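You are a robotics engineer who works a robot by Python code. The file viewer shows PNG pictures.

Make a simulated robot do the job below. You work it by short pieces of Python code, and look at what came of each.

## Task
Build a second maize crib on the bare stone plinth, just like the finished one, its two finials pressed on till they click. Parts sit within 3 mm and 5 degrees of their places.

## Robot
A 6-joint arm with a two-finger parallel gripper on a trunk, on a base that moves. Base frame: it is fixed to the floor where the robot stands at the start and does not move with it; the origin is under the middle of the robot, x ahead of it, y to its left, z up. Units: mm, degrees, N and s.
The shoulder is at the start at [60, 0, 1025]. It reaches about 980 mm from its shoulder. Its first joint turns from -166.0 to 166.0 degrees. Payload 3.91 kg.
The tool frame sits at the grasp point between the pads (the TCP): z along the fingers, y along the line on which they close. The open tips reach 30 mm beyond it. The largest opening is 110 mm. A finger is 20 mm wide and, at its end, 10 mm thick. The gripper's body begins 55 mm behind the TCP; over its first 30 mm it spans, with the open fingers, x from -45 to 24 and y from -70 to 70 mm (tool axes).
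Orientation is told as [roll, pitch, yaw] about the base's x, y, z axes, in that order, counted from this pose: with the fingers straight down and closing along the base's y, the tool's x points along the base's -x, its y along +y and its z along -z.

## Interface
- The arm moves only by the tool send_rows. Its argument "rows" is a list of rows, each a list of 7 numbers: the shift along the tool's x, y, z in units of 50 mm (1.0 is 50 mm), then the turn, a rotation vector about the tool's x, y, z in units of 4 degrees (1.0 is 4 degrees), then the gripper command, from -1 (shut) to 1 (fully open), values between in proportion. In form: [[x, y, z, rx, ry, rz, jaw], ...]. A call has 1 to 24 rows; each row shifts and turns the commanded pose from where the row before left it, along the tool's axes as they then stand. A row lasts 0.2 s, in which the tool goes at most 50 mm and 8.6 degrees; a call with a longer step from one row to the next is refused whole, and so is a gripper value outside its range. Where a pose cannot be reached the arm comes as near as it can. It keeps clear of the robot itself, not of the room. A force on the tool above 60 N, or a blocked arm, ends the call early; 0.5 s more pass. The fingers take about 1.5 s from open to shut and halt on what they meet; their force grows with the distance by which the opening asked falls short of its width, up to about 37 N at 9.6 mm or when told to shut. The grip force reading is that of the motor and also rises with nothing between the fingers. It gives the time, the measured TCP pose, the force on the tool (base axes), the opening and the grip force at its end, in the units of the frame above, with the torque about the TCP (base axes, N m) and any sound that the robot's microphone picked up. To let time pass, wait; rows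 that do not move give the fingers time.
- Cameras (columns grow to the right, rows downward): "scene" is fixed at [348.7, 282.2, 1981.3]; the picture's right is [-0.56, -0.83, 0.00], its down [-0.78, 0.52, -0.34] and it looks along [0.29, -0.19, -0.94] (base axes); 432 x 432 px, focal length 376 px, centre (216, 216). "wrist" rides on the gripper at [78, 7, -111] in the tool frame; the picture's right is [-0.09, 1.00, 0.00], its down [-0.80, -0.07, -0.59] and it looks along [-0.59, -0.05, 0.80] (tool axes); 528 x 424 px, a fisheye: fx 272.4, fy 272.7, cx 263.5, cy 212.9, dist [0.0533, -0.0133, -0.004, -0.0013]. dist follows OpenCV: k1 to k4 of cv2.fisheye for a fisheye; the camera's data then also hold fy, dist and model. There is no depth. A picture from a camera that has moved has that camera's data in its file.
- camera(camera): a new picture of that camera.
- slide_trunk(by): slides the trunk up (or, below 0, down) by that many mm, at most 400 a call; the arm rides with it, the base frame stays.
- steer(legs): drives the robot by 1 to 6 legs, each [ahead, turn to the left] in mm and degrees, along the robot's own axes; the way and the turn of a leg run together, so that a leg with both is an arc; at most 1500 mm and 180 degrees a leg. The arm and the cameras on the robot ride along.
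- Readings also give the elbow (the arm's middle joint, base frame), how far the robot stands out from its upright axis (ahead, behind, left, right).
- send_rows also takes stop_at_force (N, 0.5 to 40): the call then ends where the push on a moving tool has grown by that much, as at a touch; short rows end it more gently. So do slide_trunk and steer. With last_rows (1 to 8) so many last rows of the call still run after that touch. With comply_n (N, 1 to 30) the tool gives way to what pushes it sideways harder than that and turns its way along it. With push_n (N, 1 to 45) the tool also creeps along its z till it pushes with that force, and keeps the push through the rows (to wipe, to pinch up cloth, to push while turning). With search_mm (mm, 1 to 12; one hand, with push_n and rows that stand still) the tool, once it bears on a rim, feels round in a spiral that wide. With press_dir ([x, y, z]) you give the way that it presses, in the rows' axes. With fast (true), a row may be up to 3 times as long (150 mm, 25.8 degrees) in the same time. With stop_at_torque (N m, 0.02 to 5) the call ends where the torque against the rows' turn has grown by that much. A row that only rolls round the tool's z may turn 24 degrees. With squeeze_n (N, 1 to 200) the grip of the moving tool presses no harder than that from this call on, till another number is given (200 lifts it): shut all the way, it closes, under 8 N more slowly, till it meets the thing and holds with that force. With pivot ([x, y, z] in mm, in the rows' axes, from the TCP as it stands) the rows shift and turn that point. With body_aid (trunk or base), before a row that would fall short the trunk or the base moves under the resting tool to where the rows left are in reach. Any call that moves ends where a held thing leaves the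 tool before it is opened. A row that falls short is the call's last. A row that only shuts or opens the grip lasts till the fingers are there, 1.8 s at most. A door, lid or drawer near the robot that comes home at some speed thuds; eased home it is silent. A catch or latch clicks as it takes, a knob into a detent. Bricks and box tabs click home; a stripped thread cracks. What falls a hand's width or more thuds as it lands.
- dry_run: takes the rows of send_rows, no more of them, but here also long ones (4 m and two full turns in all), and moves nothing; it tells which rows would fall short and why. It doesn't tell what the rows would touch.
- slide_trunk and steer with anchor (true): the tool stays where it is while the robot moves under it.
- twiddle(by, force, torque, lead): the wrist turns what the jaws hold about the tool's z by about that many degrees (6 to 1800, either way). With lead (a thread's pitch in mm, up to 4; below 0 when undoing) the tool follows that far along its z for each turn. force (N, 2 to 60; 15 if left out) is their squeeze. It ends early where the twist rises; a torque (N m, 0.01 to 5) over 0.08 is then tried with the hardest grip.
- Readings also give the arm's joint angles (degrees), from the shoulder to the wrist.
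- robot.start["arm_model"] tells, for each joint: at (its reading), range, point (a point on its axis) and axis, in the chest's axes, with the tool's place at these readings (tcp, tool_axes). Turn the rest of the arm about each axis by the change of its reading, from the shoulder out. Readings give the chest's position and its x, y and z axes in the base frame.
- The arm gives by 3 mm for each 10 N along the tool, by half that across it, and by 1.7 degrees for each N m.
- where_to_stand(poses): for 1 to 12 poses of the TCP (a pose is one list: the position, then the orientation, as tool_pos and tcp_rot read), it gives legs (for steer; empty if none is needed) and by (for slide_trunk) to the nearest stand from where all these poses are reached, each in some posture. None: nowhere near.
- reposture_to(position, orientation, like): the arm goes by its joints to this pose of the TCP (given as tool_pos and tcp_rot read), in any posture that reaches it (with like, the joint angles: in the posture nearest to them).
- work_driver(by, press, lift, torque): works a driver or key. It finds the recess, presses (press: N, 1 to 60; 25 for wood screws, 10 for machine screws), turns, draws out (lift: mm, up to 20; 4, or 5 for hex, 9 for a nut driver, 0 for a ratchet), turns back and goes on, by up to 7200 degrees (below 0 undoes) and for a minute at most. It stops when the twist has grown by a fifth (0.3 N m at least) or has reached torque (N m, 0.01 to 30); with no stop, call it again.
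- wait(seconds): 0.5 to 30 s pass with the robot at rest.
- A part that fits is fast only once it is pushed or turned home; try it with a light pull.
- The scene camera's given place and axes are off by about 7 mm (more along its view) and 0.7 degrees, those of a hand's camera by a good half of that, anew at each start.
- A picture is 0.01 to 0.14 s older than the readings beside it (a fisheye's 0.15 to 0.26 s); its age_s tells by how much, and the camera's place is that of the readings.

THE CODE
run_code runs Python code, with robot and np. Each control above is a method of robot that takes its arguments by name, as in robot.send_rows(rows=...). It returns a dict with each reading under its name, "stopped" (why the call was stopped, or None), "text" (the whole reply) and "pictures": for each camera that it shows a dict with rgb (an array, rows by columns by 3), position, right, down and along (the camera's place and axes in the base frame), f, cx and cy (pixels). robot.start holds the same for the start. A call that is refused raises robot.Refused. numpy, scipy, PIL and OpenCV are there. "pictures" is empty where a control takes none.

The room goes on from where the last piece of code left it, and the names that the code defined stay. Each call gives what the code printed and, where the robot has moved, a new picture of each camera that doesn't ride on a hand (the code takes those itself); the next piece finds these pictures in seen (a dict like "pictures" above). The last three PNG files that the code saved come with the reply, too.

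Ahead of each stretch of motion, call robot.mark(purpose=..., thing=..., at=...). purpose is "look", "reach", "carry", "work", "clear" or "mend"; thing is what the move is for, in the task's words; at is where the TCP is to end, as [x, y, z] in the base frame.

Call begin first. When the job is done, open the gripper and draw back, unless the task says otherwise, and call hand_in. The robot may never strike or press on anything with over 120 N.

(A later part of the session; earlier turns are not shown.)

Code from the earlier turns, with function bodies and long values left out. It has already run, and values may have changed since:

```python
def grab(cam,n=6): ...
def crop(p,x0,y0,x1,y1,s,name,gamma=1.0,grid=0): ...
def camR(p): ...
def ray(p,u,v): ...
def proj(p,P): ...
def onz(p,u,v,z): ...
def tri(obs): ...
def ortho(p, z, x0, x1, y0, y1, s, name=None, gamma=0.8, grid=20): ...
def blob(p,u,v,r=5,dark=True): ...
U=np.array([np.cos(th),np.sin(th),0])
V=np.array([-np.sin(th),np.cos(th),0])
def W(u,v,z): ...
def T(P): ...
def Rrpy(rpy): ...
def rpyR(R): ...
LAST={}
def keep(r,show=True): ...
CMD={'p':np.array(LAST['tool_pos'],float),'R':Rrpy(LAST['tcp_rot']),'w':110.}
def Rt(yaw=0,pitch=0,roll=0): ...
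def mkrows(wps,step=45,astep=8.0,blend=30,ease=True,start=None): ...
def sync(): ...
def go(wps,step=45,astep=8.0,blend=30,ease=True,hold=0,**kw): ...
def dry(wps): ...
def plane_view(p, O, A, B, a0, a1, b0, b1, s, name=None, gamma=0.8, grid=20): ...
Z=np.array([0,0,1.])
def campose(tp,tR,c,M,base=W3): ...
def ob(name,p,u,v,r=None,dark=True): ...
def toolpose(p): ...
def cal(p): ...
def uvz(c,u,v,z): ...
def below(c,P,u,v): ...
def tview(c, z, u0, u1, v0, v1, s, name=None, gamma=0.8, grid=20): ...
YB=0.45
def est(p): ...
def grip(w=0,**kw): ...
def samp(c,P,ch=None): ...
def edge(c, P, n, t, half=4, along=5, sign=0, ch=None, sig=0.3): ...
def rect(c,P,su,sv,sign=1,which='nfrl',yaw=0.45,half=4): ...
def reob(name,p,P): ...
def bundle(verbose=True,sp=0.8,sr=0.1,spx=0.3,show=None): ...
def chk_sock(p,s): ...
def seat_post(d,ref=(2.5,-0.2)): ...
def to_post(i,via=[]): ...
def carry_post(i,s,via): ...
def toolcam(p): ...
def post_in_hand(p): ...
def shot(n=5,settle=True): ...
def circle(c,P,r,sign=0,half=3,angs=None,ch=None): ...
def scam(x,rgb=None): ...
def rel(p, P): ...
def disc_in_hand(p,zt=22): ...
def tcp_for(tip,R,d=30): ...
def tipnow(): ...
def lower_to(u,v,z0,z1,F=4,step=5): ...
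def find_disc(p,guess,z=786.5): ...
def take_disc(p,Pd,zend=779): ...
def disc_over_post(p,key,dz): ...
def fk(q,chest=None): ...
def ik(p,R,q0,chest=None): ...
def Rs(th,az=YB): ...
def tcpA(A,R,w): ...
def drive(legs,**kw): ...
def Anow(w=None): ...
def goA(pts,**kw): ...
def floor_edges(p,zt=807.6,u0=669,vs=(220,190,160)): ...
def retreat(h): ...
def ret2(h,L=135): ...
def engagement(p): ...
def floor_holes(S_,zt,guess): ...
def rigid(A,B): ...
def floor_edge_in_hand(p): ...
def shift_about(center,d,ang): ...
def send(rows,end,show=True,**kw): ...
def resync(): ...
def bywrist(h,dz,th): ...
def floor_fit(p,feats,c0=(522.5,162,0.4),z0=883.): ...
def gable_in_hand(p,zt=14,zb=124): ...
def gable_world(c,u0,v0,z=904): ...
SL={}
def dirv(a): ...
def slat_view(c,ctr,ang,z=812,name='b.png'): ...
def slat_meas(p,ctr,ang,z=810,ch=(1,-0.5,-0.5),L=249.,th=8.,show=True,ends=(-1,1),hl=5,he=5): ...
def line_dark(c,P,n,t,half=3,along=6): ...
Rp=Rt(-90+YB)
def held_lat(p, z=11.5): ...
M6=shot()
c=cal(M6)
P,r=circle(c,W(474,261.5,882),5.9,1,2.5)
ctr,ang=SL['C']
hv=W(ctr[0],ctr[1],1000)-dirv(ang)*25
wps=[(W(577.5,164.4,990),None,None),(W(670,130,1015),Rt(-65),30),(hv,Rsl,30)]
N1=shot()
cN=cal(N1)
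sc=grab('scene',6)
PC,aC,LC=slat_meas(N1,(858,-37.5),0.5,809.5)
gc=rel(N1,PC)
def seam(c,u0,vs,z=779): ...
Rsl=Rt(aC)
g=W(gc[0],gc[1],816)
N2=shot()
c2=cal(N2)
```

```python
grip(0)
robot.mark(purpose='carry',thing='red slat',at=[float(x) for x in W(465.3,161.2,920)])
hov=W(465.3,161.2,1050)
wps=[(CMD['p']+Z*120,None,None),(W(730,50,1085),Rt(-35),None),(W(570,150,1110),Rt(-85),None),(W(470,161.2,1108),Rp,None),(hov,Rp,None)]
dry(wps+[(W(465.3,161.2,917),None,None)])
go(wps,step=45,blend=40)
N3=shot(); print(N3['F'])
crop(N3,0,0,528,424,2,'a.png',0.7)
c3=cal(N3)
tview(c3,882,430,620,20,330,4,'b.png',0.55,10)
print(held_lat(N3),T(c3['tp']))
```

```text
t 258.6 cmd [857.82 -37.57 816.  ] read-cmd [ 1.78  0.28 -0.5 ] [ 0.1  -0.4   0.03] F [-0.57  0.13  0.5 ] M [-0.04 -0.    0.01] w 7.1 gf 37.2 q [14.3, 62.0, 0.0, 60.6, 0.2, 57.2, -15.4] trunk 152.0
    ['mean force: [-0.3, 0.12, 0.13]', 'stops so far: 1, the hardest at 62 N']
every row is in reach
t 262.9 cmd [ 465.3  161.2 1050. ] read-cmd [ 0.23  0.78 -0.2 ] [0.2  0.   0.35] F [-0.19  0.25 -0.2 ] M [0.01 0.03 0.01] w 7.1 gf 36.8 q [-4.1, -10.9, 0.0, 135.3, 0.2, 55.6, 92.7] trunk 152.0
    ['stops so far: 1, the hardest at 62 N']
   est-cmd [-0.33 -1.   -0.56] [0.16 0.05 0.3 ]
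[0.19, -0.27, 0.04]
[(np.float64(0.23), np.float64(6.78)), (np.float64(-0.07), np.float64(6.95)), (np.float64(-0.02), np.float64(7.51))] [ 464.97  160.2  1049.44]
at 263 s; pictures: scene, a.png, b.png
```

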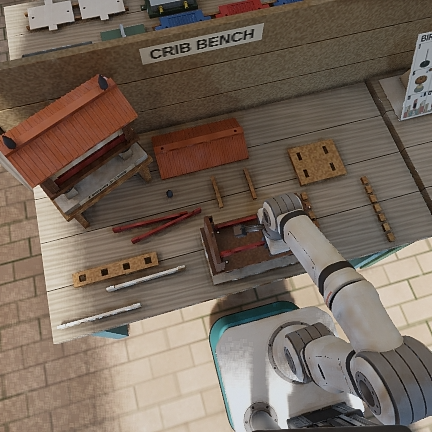

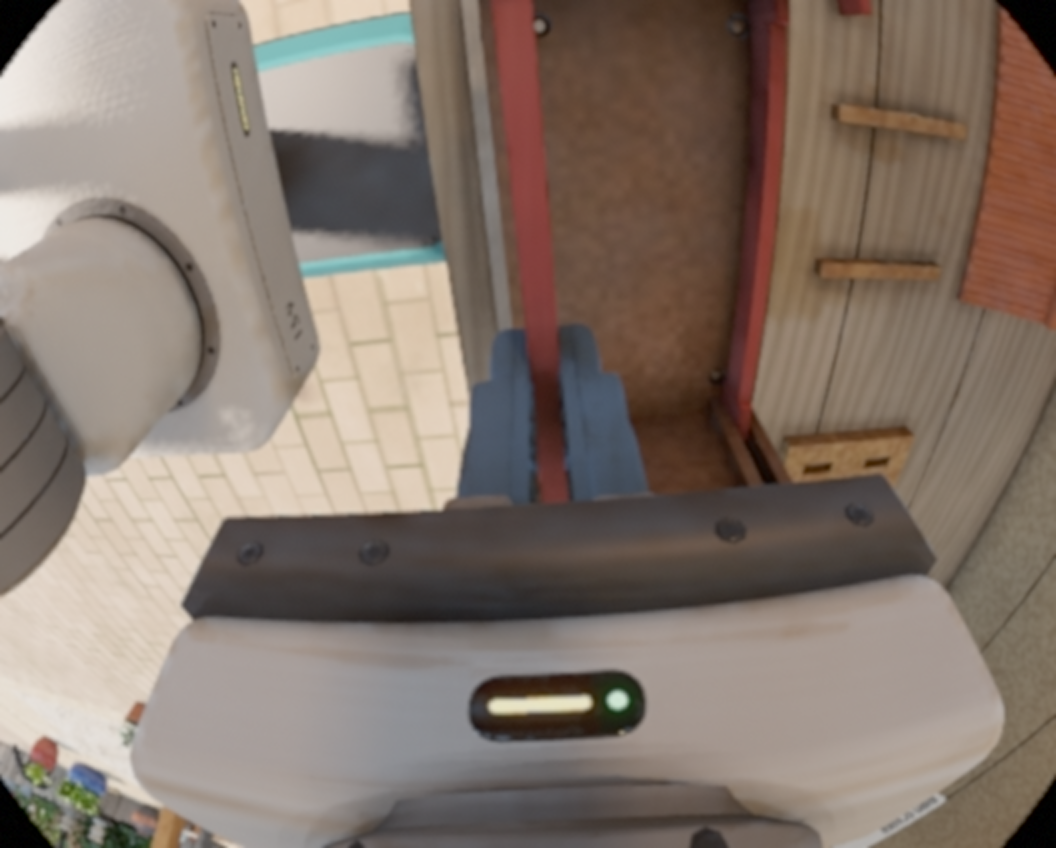

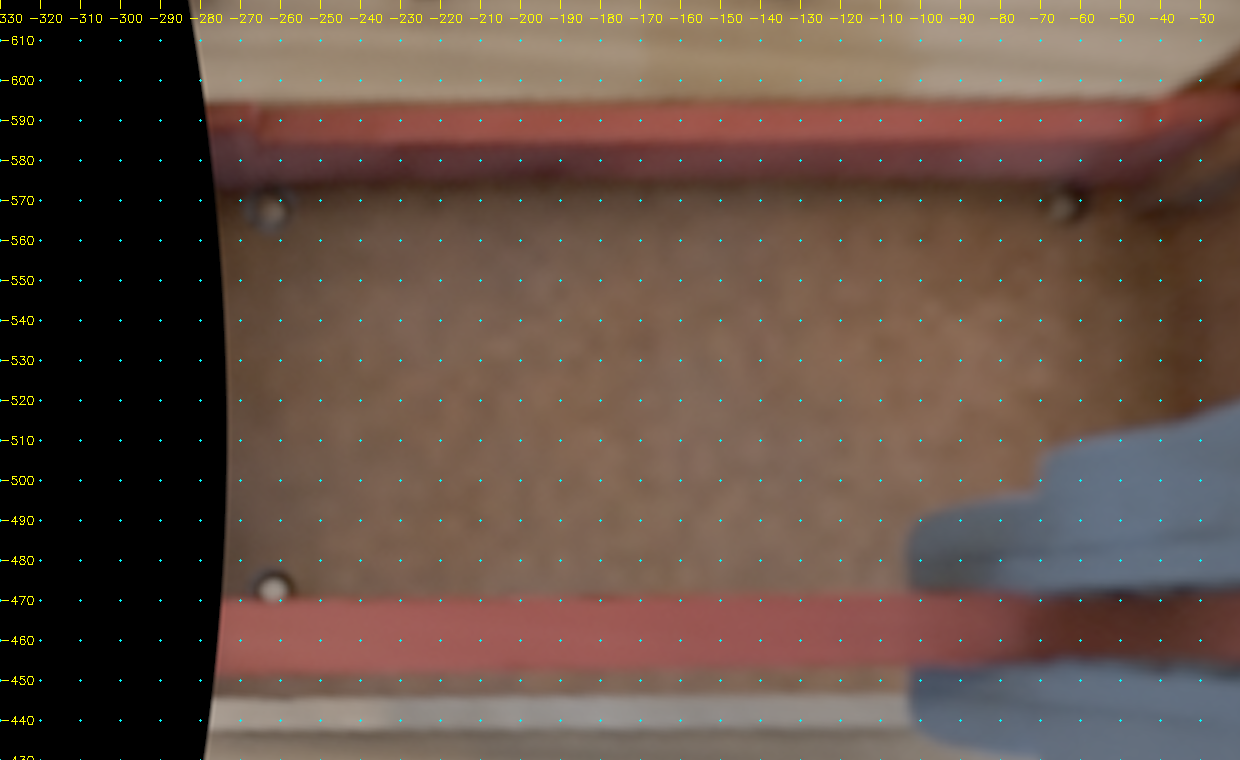

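```python
def near_fix(p,zf=882.):
    c=cal(p); tp=T(c['tp'])
    P,r=circle(c,W(473.2,261.7,zf),5.9,1,2.0,angs=np.arange(-100,101,10)); h=T(P)
    ed=[round(446.5+edge(c,W(446.5,v,zf),U,V,3,8,-1),2) for v in (130,170,210,250)]
    print('hNL',h,round(r,2),'near edge',ed,'tp',tp); return h,ed,tp
h,ed,tp=near_fix(N3)
P,r=circle(c3,W(568.5,262.3,882),5.9,1,2.0,angs=np.arange(70,291,10)); print(T(P),r)
P,r=circle(c3,W(569.5,62.3,882),5.9,1,2.0,angs=np.arange(70,291,10)); print(T(P),r)
tview(c3,882,440,490,235,280,16,'a.png',0.55,5)
tview(c3,908.5,555,600,30,290,5,'b.png',0.55,5)
```

```text
hNL [471.96 261.44 882.  ] 5.61 near edge [np.float64(446.38), np.float64(445.97), np.float64(445.71), np.float64(445.41)] tp [ 464.97  160.2  1049.44]
[564.51 262.49 882.  ] 5.294069775187048
[569.61  64.28 882.  ] 6.698827190445206
at 263 s; pictures: a.png, b.png
```

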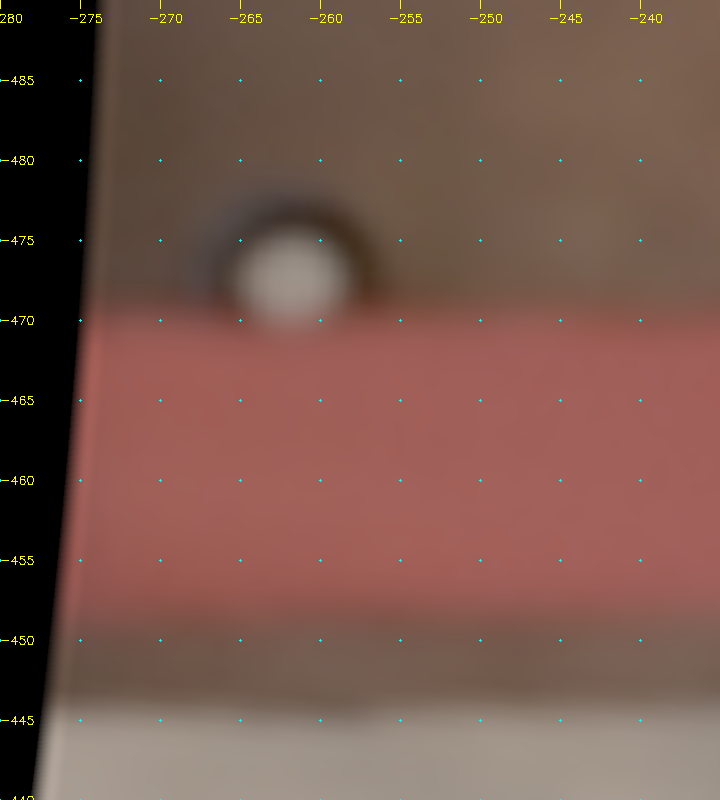

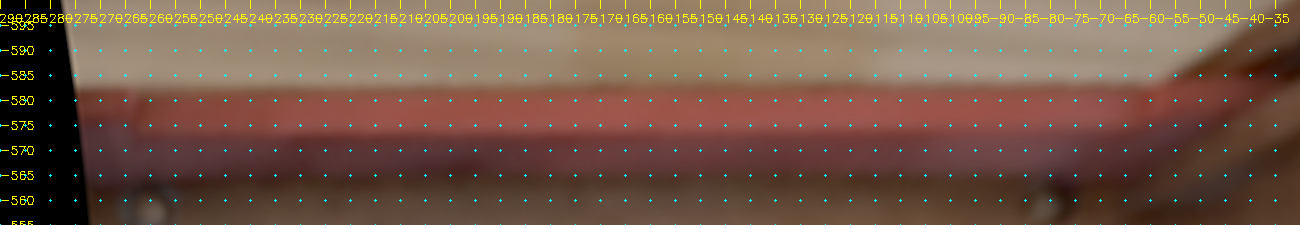

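```python
Rp2=Rt(-90+YB-0.25)
r=go([(W(465.5,161.9,1045),Rp2,None),(W(465.7,161.9,915),None,None)],step=5.7,blend=0,ease=False,stop_at_force=4.5)
N4=shot(); print(N4['F'],T(LAST['moment']))
crop(N4,0,0,528,424,2,'a.png',0.7)
near_fix(N4); print(held_lat(N4))
sc=grab('scene',6)
crop(sc,190,185,320,295,8,'s.png',0.6,10)
```

```text
t 269.4 cmd [465.69 161.9  920.5 ] read-cmd [0.07 1.63 0.  ] [-0.1  0.2 -0. ] F [ 0.03 -0.41  0.  ] M [ 0.01 -0.01 -0.02] w 7.1 gf 37.3 q [-4.4, 5.1, 0.0, 145.3, -0.1, 29.7, 93.8] trunk 152.0
    ['stops so far: 1, the hardest at 62 N', "stopped in row 24: the force on the tool changed by as much as was asked; the commanded pose now lies on the row's line, as far along as the tool got"]
   est-cmd [0.12 0.2  0.16] [-0.08  0.16  0.02]
[0.04, -0.32, 0.87] [0.03 0.05 0.02]
hNL [473.15 262.01 882.  ] 5.39 near edge [np.float64(448.94), np.float64(446.79), np.float64(446.46), np.float64(446.19)] tp [465.81 162.1  920.66]
[(np.float64(-0.06), np.float64(8.38)), (np.float64(-0.16), np.float64(7.89)), (np.float64(-0.09), np.float64(7.92))]
at 270 s; pictures: scene, a.png, s.png
```

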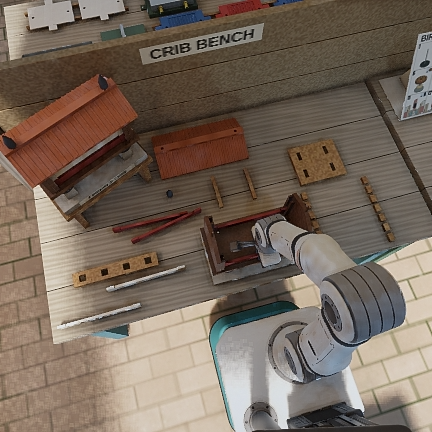

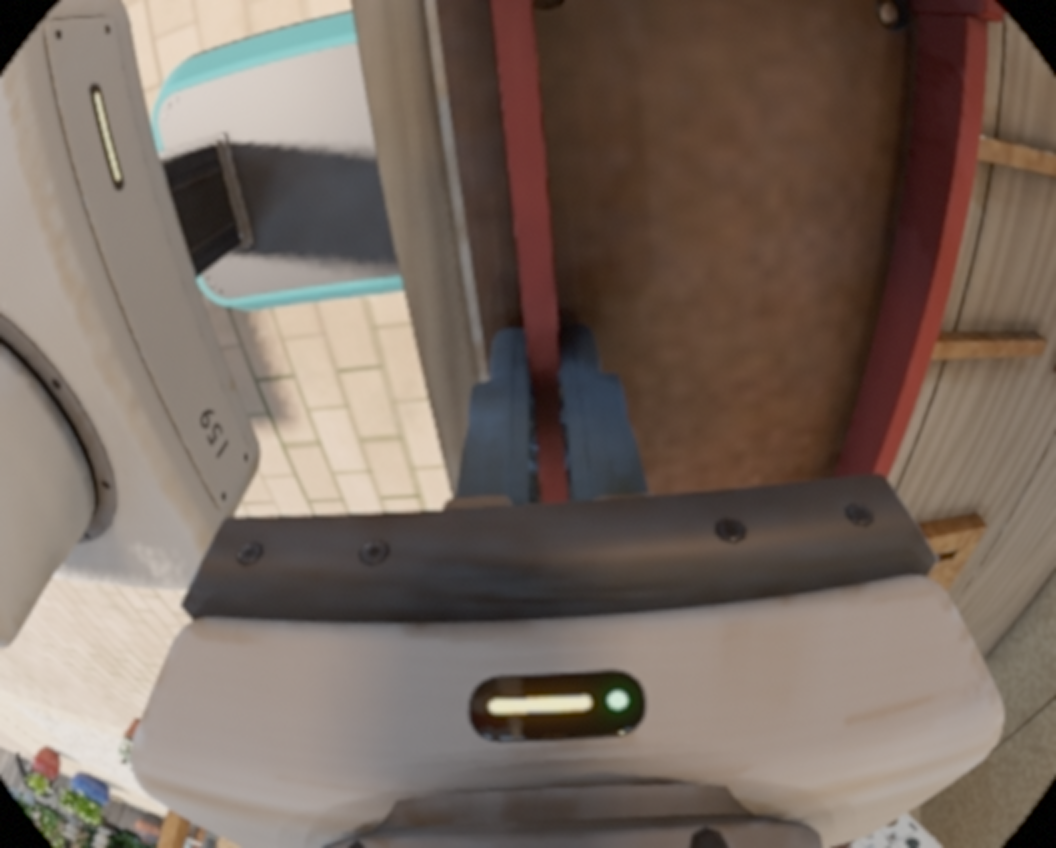

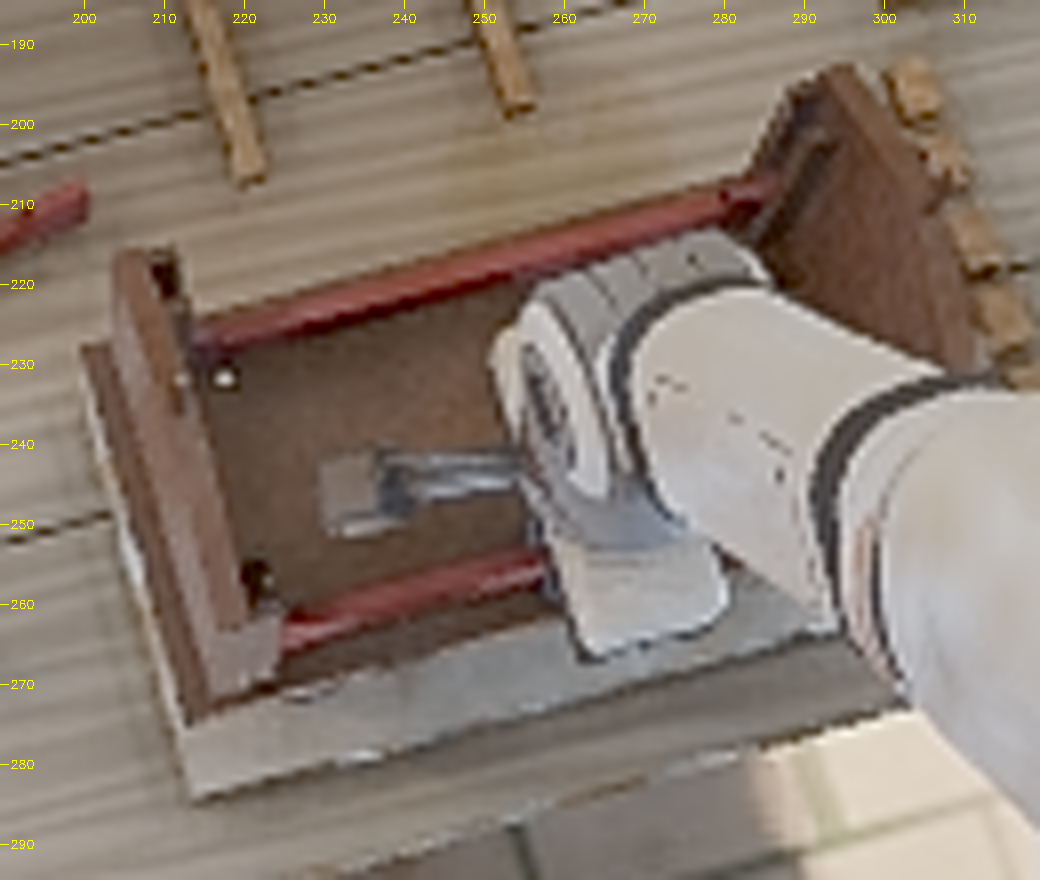

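```python
plane_view(cal(N4),W(574,0,0),-V,Z,-280,-120,875,925,8,'s.png',0.55,5)
robot.mark(purpose='clear',thing='red slat',at=[float(x) for x in W(465.7,161.9,1000)])
grip(26,show=False)
ctr,ang=SL['wB']; Rsl=Rt(ang)
hv=W(ctr[0],ctr[1],1000)-dirv(ang)*25
robot.mark(purpose='reach',thing='white slat',at=[float(x) for x in W(ctr[0],ctr[1],816)])
wps=[(W(465.7,161.9,1000),None,None),(W(468,215,1070),None,30),(W(482,370,1070),None,30),(hv,Rsl,30)]
dry(wps)
go(wps,step=45,blend=40)
O1=shot(); crop(O1,0,0,528,424,2,'a.png',0.9)
cO=cal(O1); d=dirv(ang); plane_view(cO,W(ctr[0],ctr[1],809.5),d,np.cross(Z,d),-140,140,-25,25,5.5,'b.png',1.0,10);
```

```text
every row is in reach
t 273.7 cmd [ 506.47  536.14 1000.  ] read-cmd [-0.53  0.79 -0.6 ] [ 0.11 -0.2   0.16] F [ 0.04  0.85 -0.7 ] M [-0.    0.01 -0.01] w 29.8 gf 0.1 q [-50.9, 22.4, 0.0, 102.9, -0.1, 54.4, 138.9] trunk 152.0
    ['stops so far: 1, the hardest at 62 N']
   est-cmd [-0.82  0.2  -0.41] [ 0.23 -0.22  0.08]
at 274 s; pictures: scene, s.png, a.png, b.png
```

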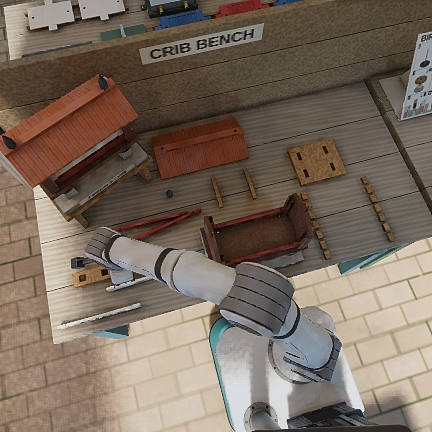

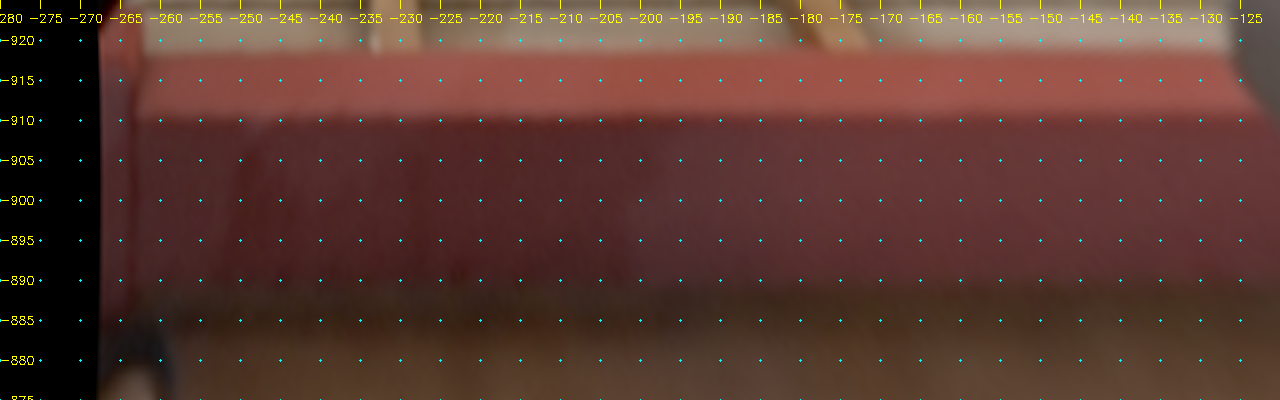

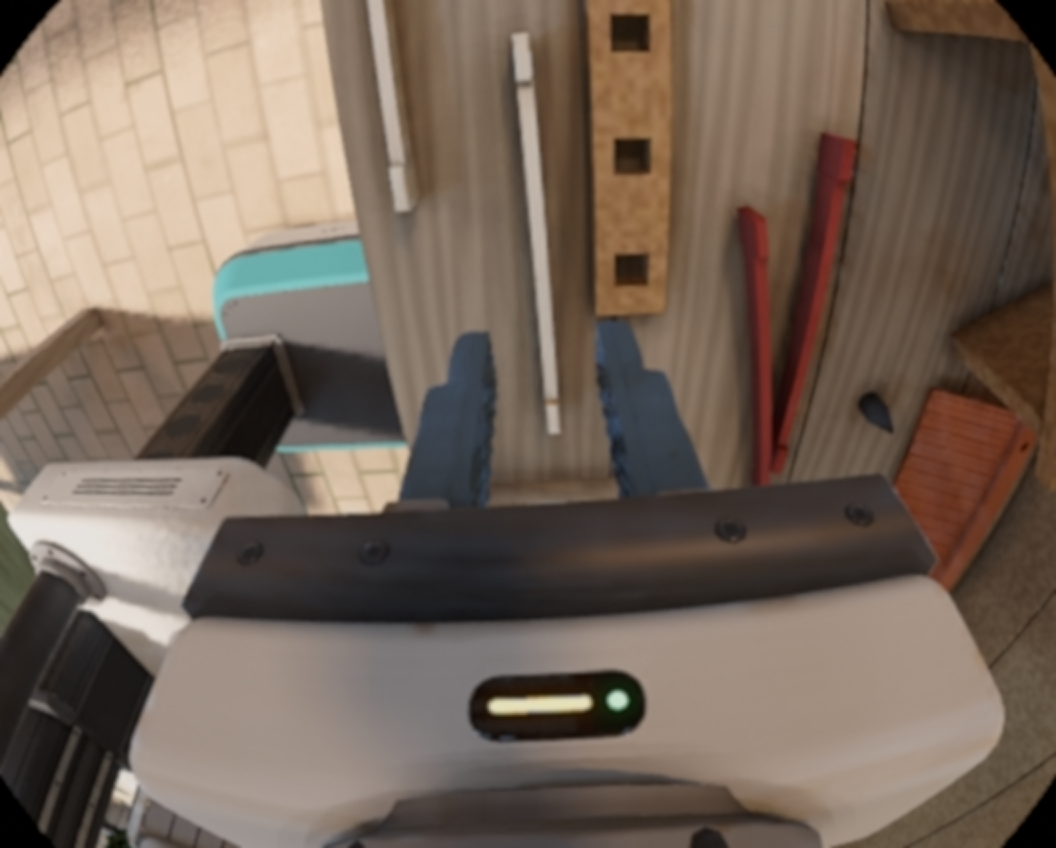

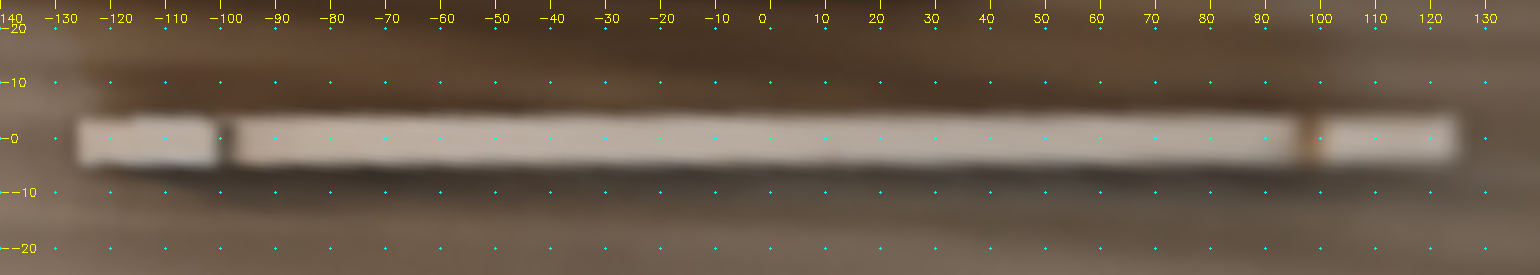

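```python
for z in (810,): slat_meas(O1,(507,511.5),-88.5,z,ch=None)
PB,aB,LB=slat_meas(O1,(507,511.5),-88.5,812,ch=None)
gb=rel(O1,PB); print(gb)
tview(cO,800,480,620,400,640,5,'a.png',0.8,10)
tview(cO,812,620,720,330,620,4.5,'b.png',0.7,10)
```

```text
z 810 ctr [507.47 511.72 810.41] ang -88.41 L 250.03 th [np.float64(8.58), np.float64(7.93)] cam along/lat/up -102.4 1.3 301.6
z 812 ctr [507.46 512.4  812.41] ang -88.41 L 248.37 th [np.float64(8.47), np.float64(7.88)] cam along/lat/up -101.7 1.3 299.6
[507.46 512.4  812.41]
at 274 s; pictures: a.png, b.png
```

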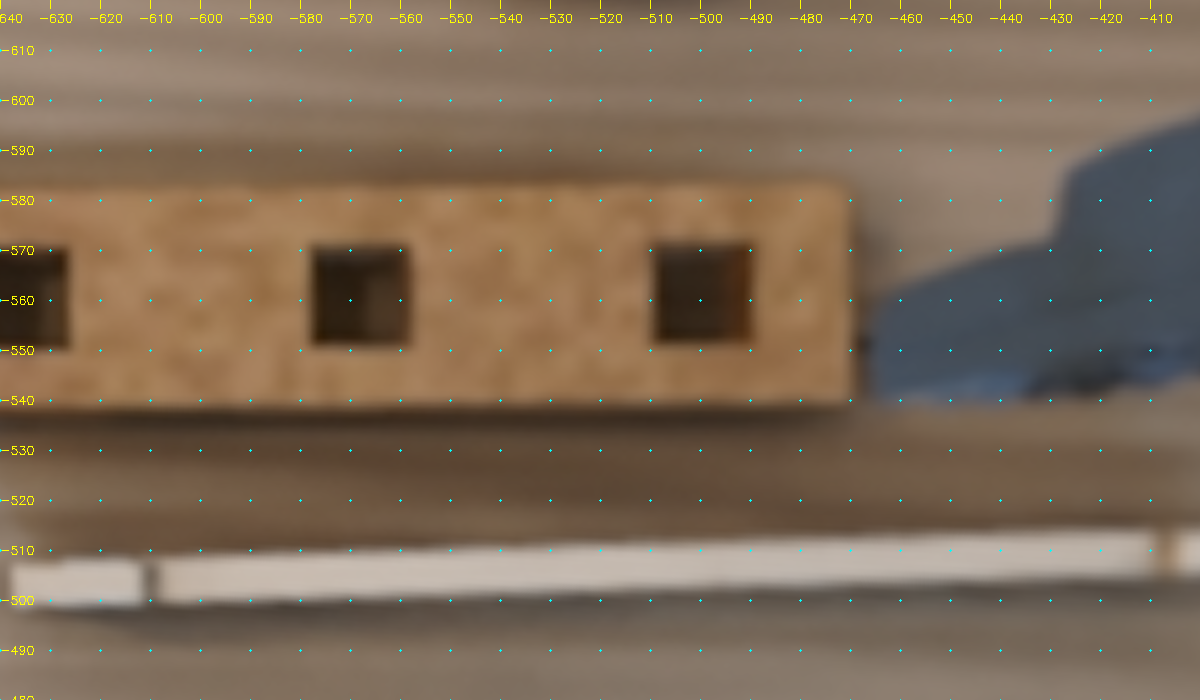

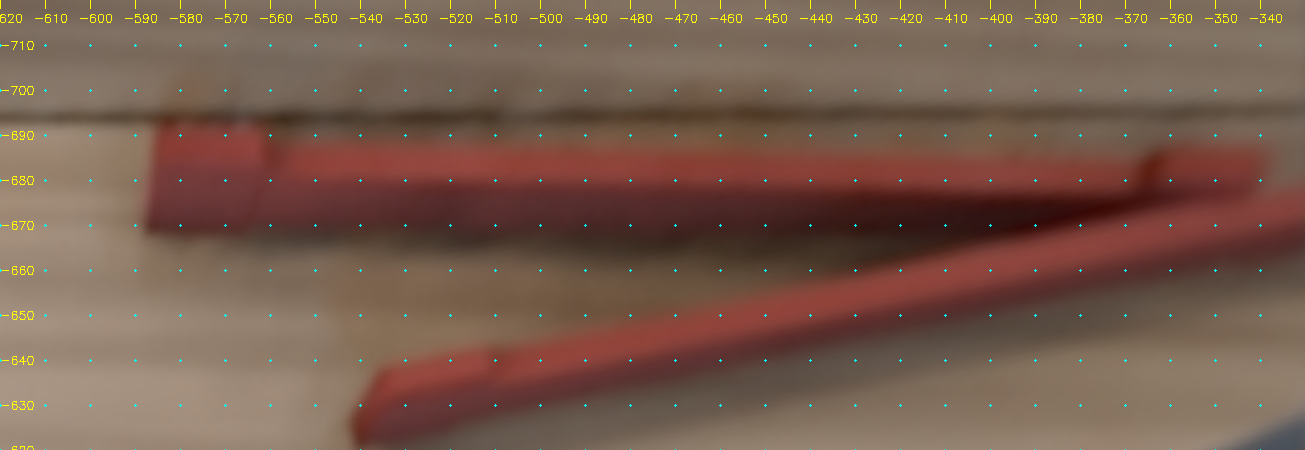

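```python
Rsl=Rt(aB); g=W(gb[0],gb[1],816)
go([(g+Z*50,Rsl,26),(g,None,None)],step=40,blend=20)
O2=shot(); crop(O2,0,0,528,424,2,'a.png',0.9)
c2=cal(O2)
for z in (798,800,802,804):
    print(z,[ (T(rect(c,W(561,567.5,z),20,20)[0]),np.round(rect(c,W(561,567.5,z),20,20)[1],2),T(rect(c,W(561.5,499.5,z),20,20)[0])) for c in (cO,c2)])
print(T(c2['tp']),T(PB),held_lat(O2,9))
```

```text
t 275.7 cmd [507.46 512.4  816.  ] read-cmd [-0.56  0.54 -1.5 ] [ 0.   -0.1   0.11] F [-0.54 -0.91 -0.1 ] M [-0.01  0.01  0.  ] w 25.6 gf 0.0 q [-49.0, 38.4, 0.0, 111.8, 0.0, 29.7, 136.9] trunk 152.0
    ['stops so far: 1, the hardest at 62 N']
   est-cmd [-1.63 -0.78 -0.75] [ 0.06 -0.07  0.06]
798 [(array([561.23, 567.43, 798.  ]), array([20.44, 20.57]), array([561.8 , 498.73, 798.  ])), (array([559.38, 566.55, 798.  ]), array([20.54, 20.56]), array([559.84, 499.31, 798.  ]))]
800 [(array([560.88, 567.73, 800.  ]), array([20.31, 20.44]), array([561.44, 499.46, 800.  ])), (array([558.54, 566.91, 800.  ]), array([20.22, 20.25]), array([559.  , 500.72, 800.  ]))]
802 [(array([560.52, 568.03, 802.  ]), array([20.18, 20.31]), array([561.08, 500.2 , 802.  ])), (array([557.71, 567.27, 802.  ]), array([19.9 , 19.93]), array([558.15, 502.12, 802.  ]))]
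804 [(array([560.16, 568.33, 804.  ]), array([20.05, 20.18]), array([560.72, 500.94, 804.  ])), (array([556.87, 567.63, 804.  ]), array([19.58, 19.61]), array([557.31, 503.53, 804.  ]))]
[505.83 511.62 815.25] [506.65 512.6  812.  ] [(np.float64(0.19), np.float64(8.13)), (np.float64(0.17), np.float64(8.0)), (np.float64(0.23), np.float64(8.05))]
at 276 s; pictures: scene, a.png
```

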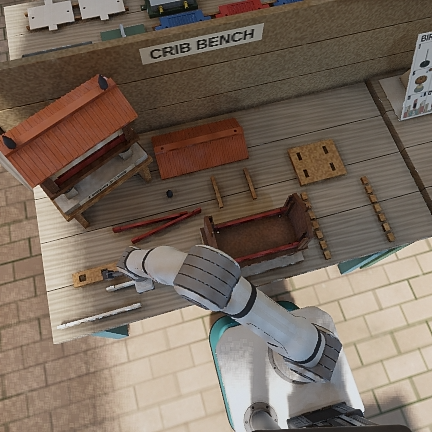

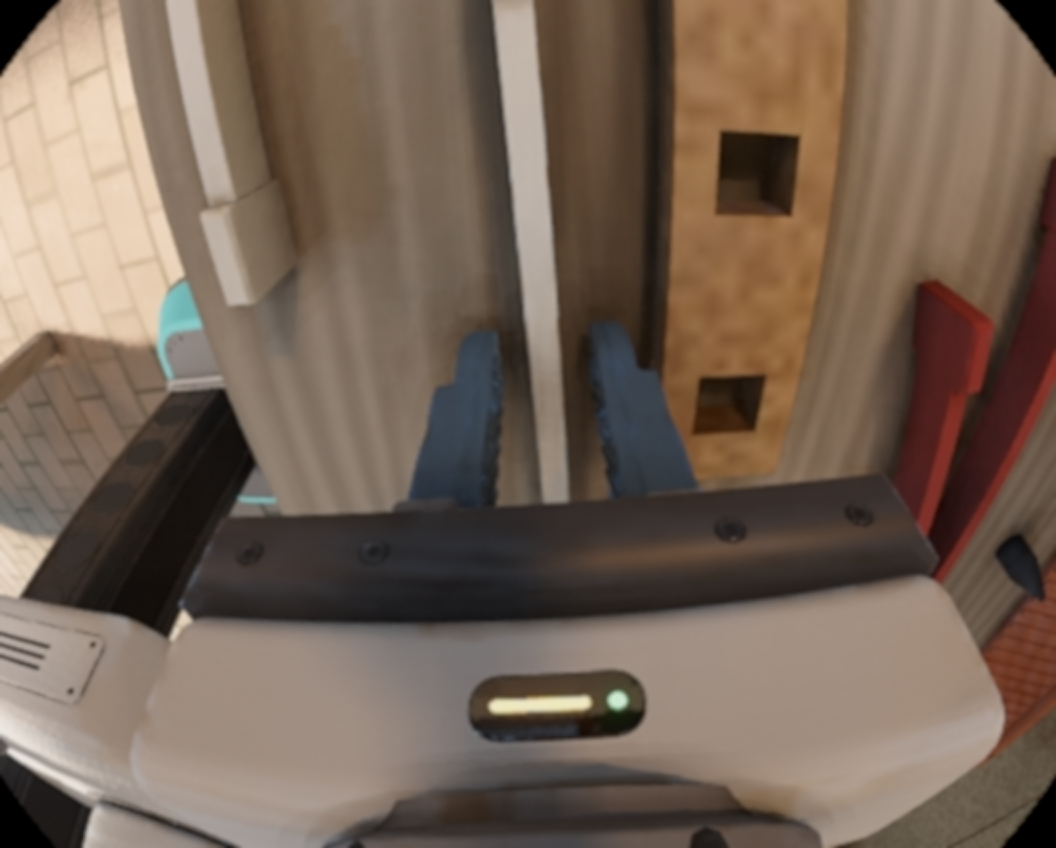

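```python
grip(0)
robot.mark(purpose='carry',thing='white slat',at=[float(x) for x in W(576.8,162.4,953)])
hov=W(576.8,162.4,1050)
wps=[(CMD['p']+Z*150,None,None),(W(535,465,1100),None,None),(W(576.8,175,1108),Rp,None),(W(576.8,162.4,1085),Rp,None),(hov,Rp,None)]
dry(wps)
go(wps,step=45,blend=35)
O3=shot(); print(O3['F'])
crop(O3,0,0,528,424,2,'a.png',0.7)
c3=cal(O3)
print(held_lat(O3,9),T(c3['tp']))
tview(c3,882,430,620,20,330,4,'b.png',0.55,10)
print('far edge',[round(597.5+edge(c3,W(597.5,v,882),U,V,3,10,0),2) for v in (130,160,190,220,250)])
```

```text
t 276.9 cmd [507.46 512.4  816.  ] read-cmd [-0.66  0.51 -1.3 ] [ 0.1  -0.1   0.11] F [ 0.03 -0.1   0.6 ] M [ 0.02 -0.03 -0.01] w 6.9 gf 37.0 q [-49.0, 38.4, 0.0, 111.9, 0.0, 29.6, 136.9] trunk 152.0
    ['mean force: [-0.16, 0.25, -0.15]', 'stops so far: 1, the hardest at 62 N']
every row is in reach
t 280.6 cmd [ 576.8  162.4 1050. ] read-cmd [ 1.67  0.85 -0.5 ] [0.1  0.   0.15] F [ 0.38  0.44 -0.5 ] M [-0.01 -0.   -0.01] w 6.9 gf 36.7 q [-3.4, 4.8, 0.0, 118.9, 0.2, 56.3, 92.2] trunk 152.0
    ['stops so far: 1, the hardest at 62 N']
   est-cmd [1.11 0.32 0.19] [0.17 0.07 0.17]
[0.47, -0.04, -0.51]
[(np.float64(0.08), np.float64(8.14)), (np.float64(-0.0), np.float64(8.12)), (np.float64(0.06), np.float64(8.16))] [ 577.91  162.72 1050.19]
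far edge [np.float64(596.19), np.float64(596.26), np.float64(596.0), np.float64(595.78), np.float64(595.91)]
at 281 s; pictures: scene, a.png, b.png
```

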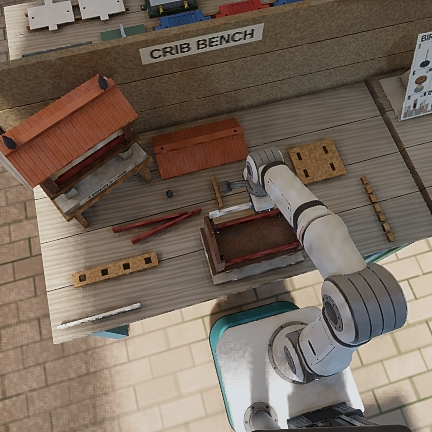

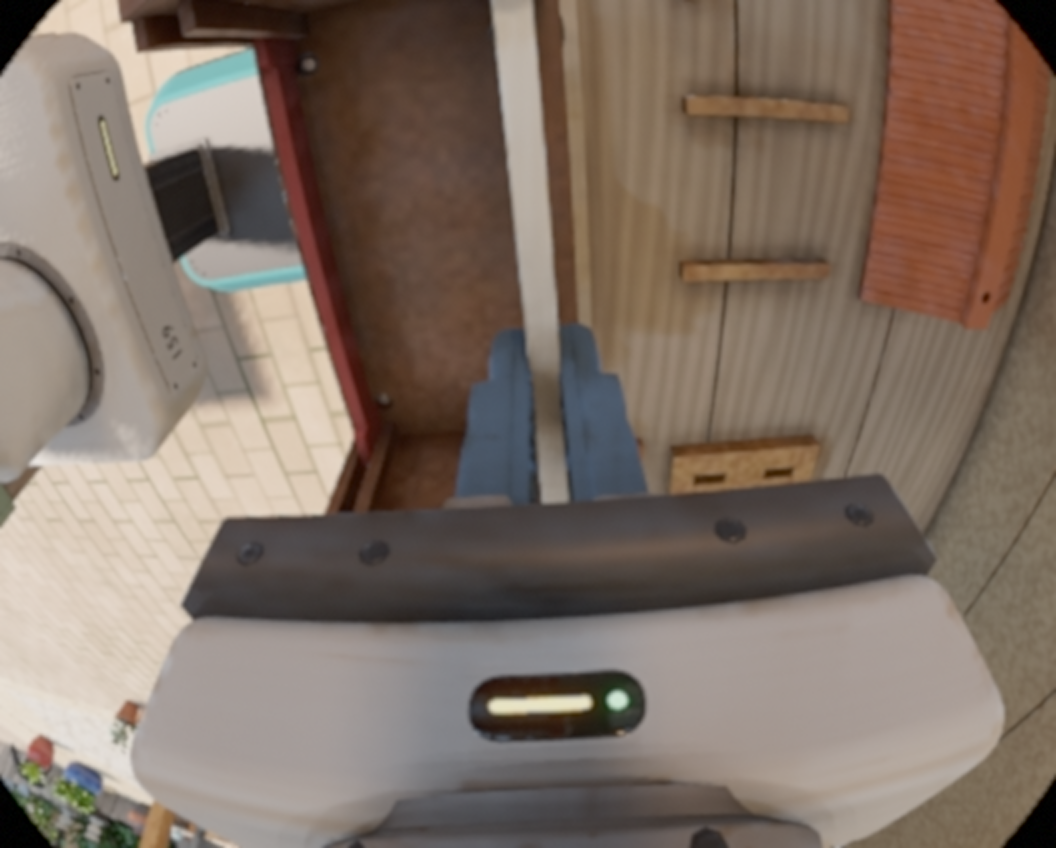

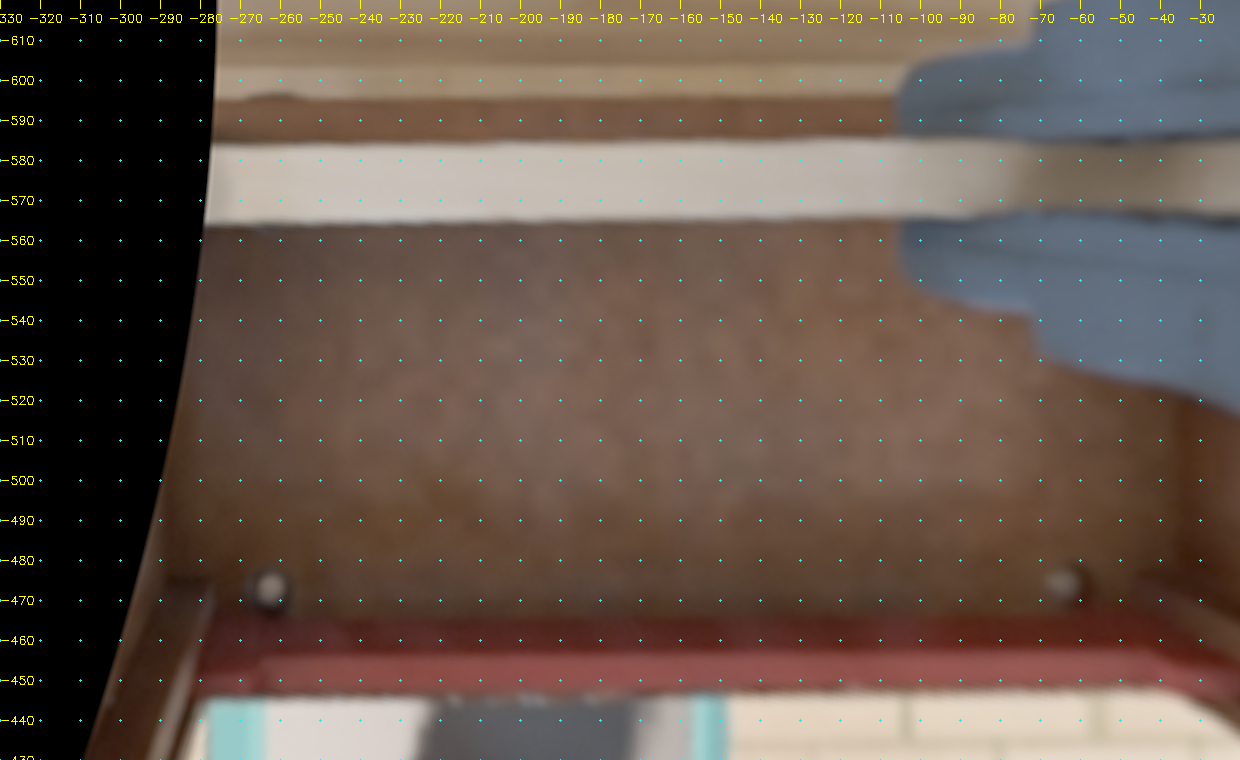

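```python
r=go([(W(576.4,162.5,1045),Rt(-90+YB-0.15),None),(W(576.8,162.5,946),None,None)],step=5,blend=0,ease=False,stop_at_force=4.5)
O4=shot(); print(O4['F'],T(LAST['moment']))
crop(O4,0,0,528,424,2,'a.png',0.7)
c=cal(O4);print(held_lat(O4,9),T(c['tp']),'far edge',[round(597.5+edge(c,W(597.5,v,882),U,V,3,10,0),2) for v in (190,220,250)])
sc=grab('scene',6)
crop(sc,190,185,320,295,8,'s.png',0.6,10)
```

```text
t 285.8 cmd [576.76 162.5  955.2 ] read-cmd [ 1.13 -0.07  0.  ] [0.1 0.  0.3] F [-1.04  0.61  1.  ] M [-0.15  0.03  0.  ] w 6.9 gf 37.0 q [-3.3, 13.2, 0.0, 125.8, 0.1, 41.0, 92.1] trunk 152.0
    ['stops so far: 1, the hardest at 62 N', "stopped in row 21: the force on the tool changed by as much as was asked; the commanded pose now lies on the row's line, as far along as the tool got"]
   est-cmd [ 1.2  -1.2  -0.57] [0.11 0.03 0.29]
[0.18, 0.25, 1.13] [-0.12  0.01 -0.05]
[(np.float64(0.03), np.float64(8.08)), (np.float64(0.01), np.float64(8.09)), (np.float64(0.06), np.float64(8.15))] [577.96 161.3  954.63] far edge [np.float64(597.22), np.float64(596.89), np.float64(597.05)]
at 286 s; pictures: scene, a.png, s.png
```

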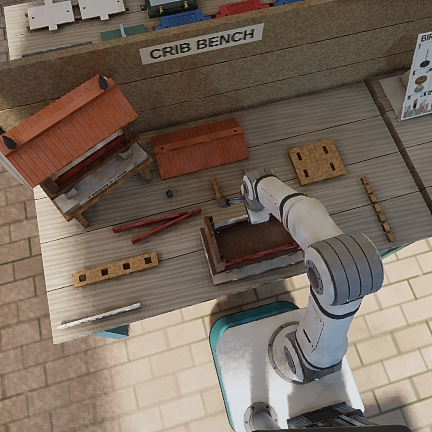

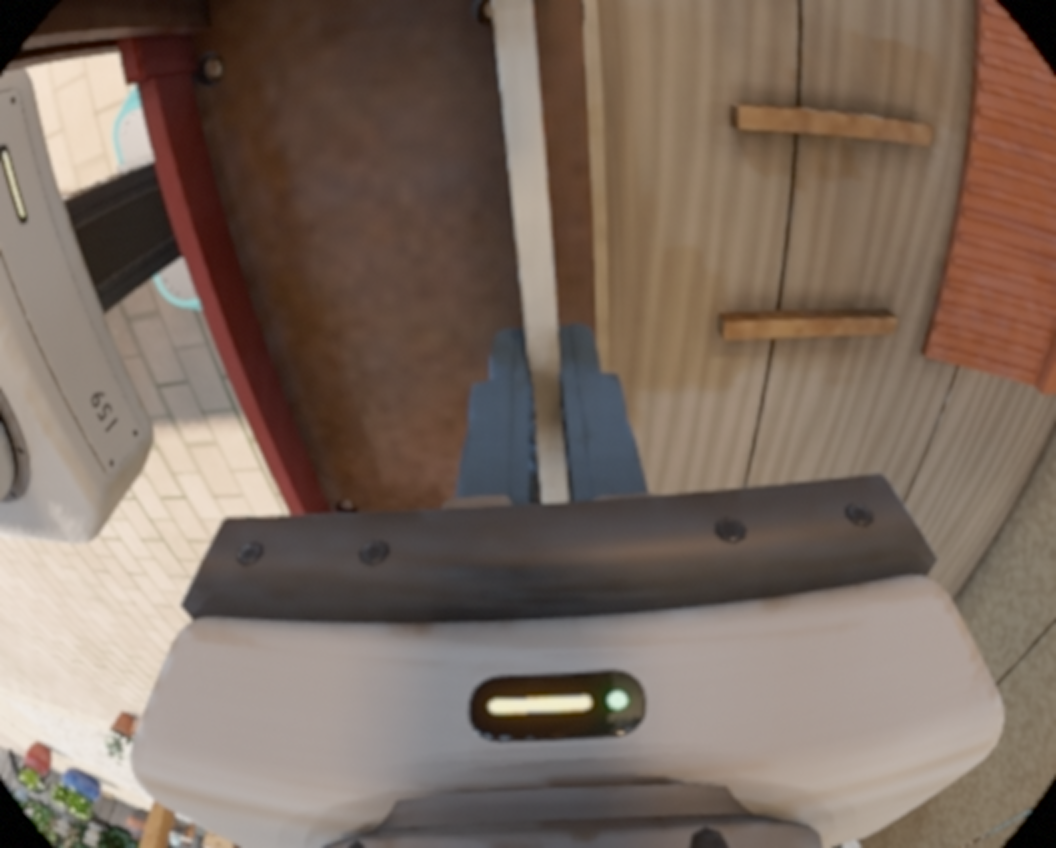

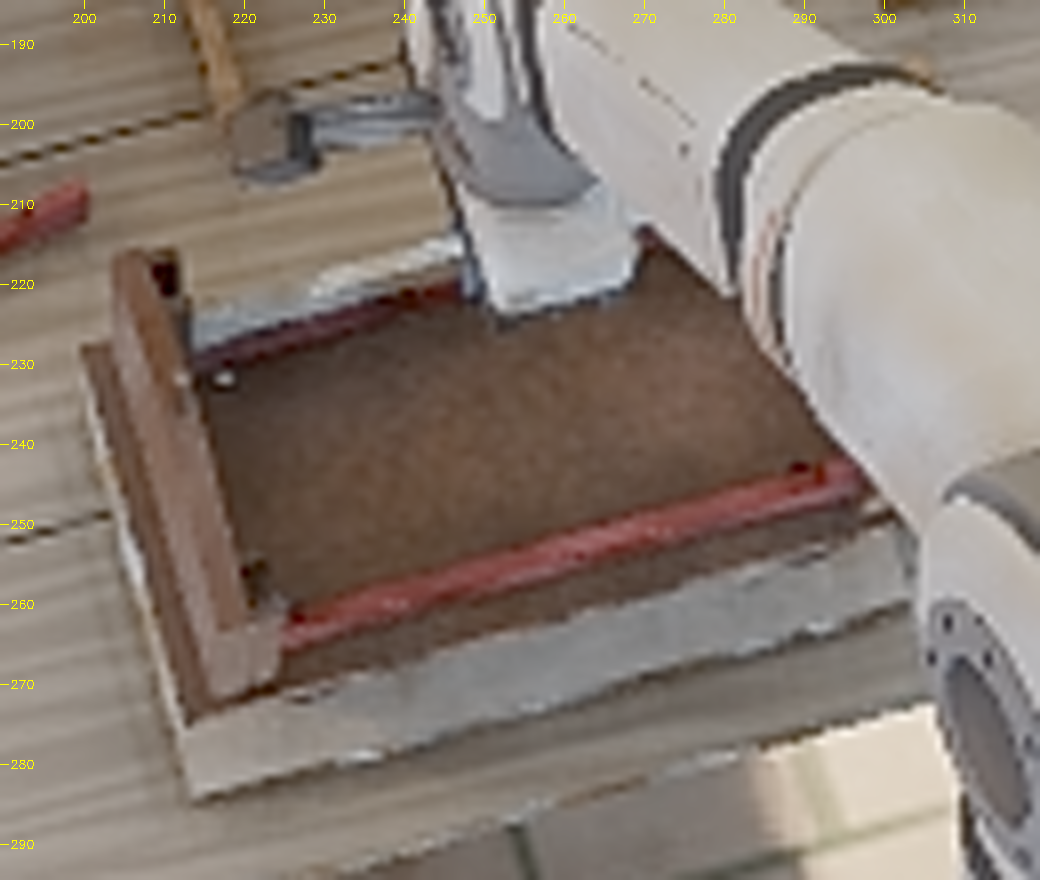

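```python
robot.mark(purpose='clear',thing='white slat',at=[float(x) for x in W(576.8,162.5,1020)])
grip(26,show=False)
ctr,ang=SL['wA']; Rsl=Rt(ang)
hv=W(ctr[0],ctr[1],1000)-dirv(ang)*25
robot.mark(purpose='reach',thing='white slat',at=[float(x) for x in W(ctr[0],ctr[1],816)])
wps=[(W(576.8,162.5,1030),None,None),(W(572,225,1095),None,30),(W(530,380,1095),None,30),(hv,Rsl,30)]
dry(wps)
go(wps,step=48,blend=45)
P1=shot(); crop(P1,0,0,528,424,2,'a.png',0.9)
cP=cal(P1); d=dirv(ang); plane_view(cP,W(ctr[0],ctr[1],812.5),d,np.cross(Z,d),-140,140,-25,25,5.5,'b.png',1.0,10);
PA,aA,LA=slat_meas(P1,ctr[:2],ang,812.5,ch=None)
```

```text
every row is in reach
t 290.8 cmd [ 430.47  695.34 1000.  ] read-cmd [-0.83  0.38  0.4 ] [-0.1   0.    0.24] F [0.41 0.03 0.  ] M [-0.01  0.01  0.  ] w 29.9 gf 0.0 q [-66.2, 35.0, 0.0, 81.8, 0.0, 63.2, 155.6] trunk 152.0
    ['stops so far: 1, the hardest at 62 N']
   est-cmd [-1.42 -0.56  0.27] [-0.03  0.04  0.24]
z 812.5 ctr [431.74 673.26 812.23] ang -89.54 L 248.34 th [np.float64(8.19), np.float64(8.2)] cam along/lat/up -100.6 1.7 299.5
at 291 s; pictures: scene, a.png, b.png
```

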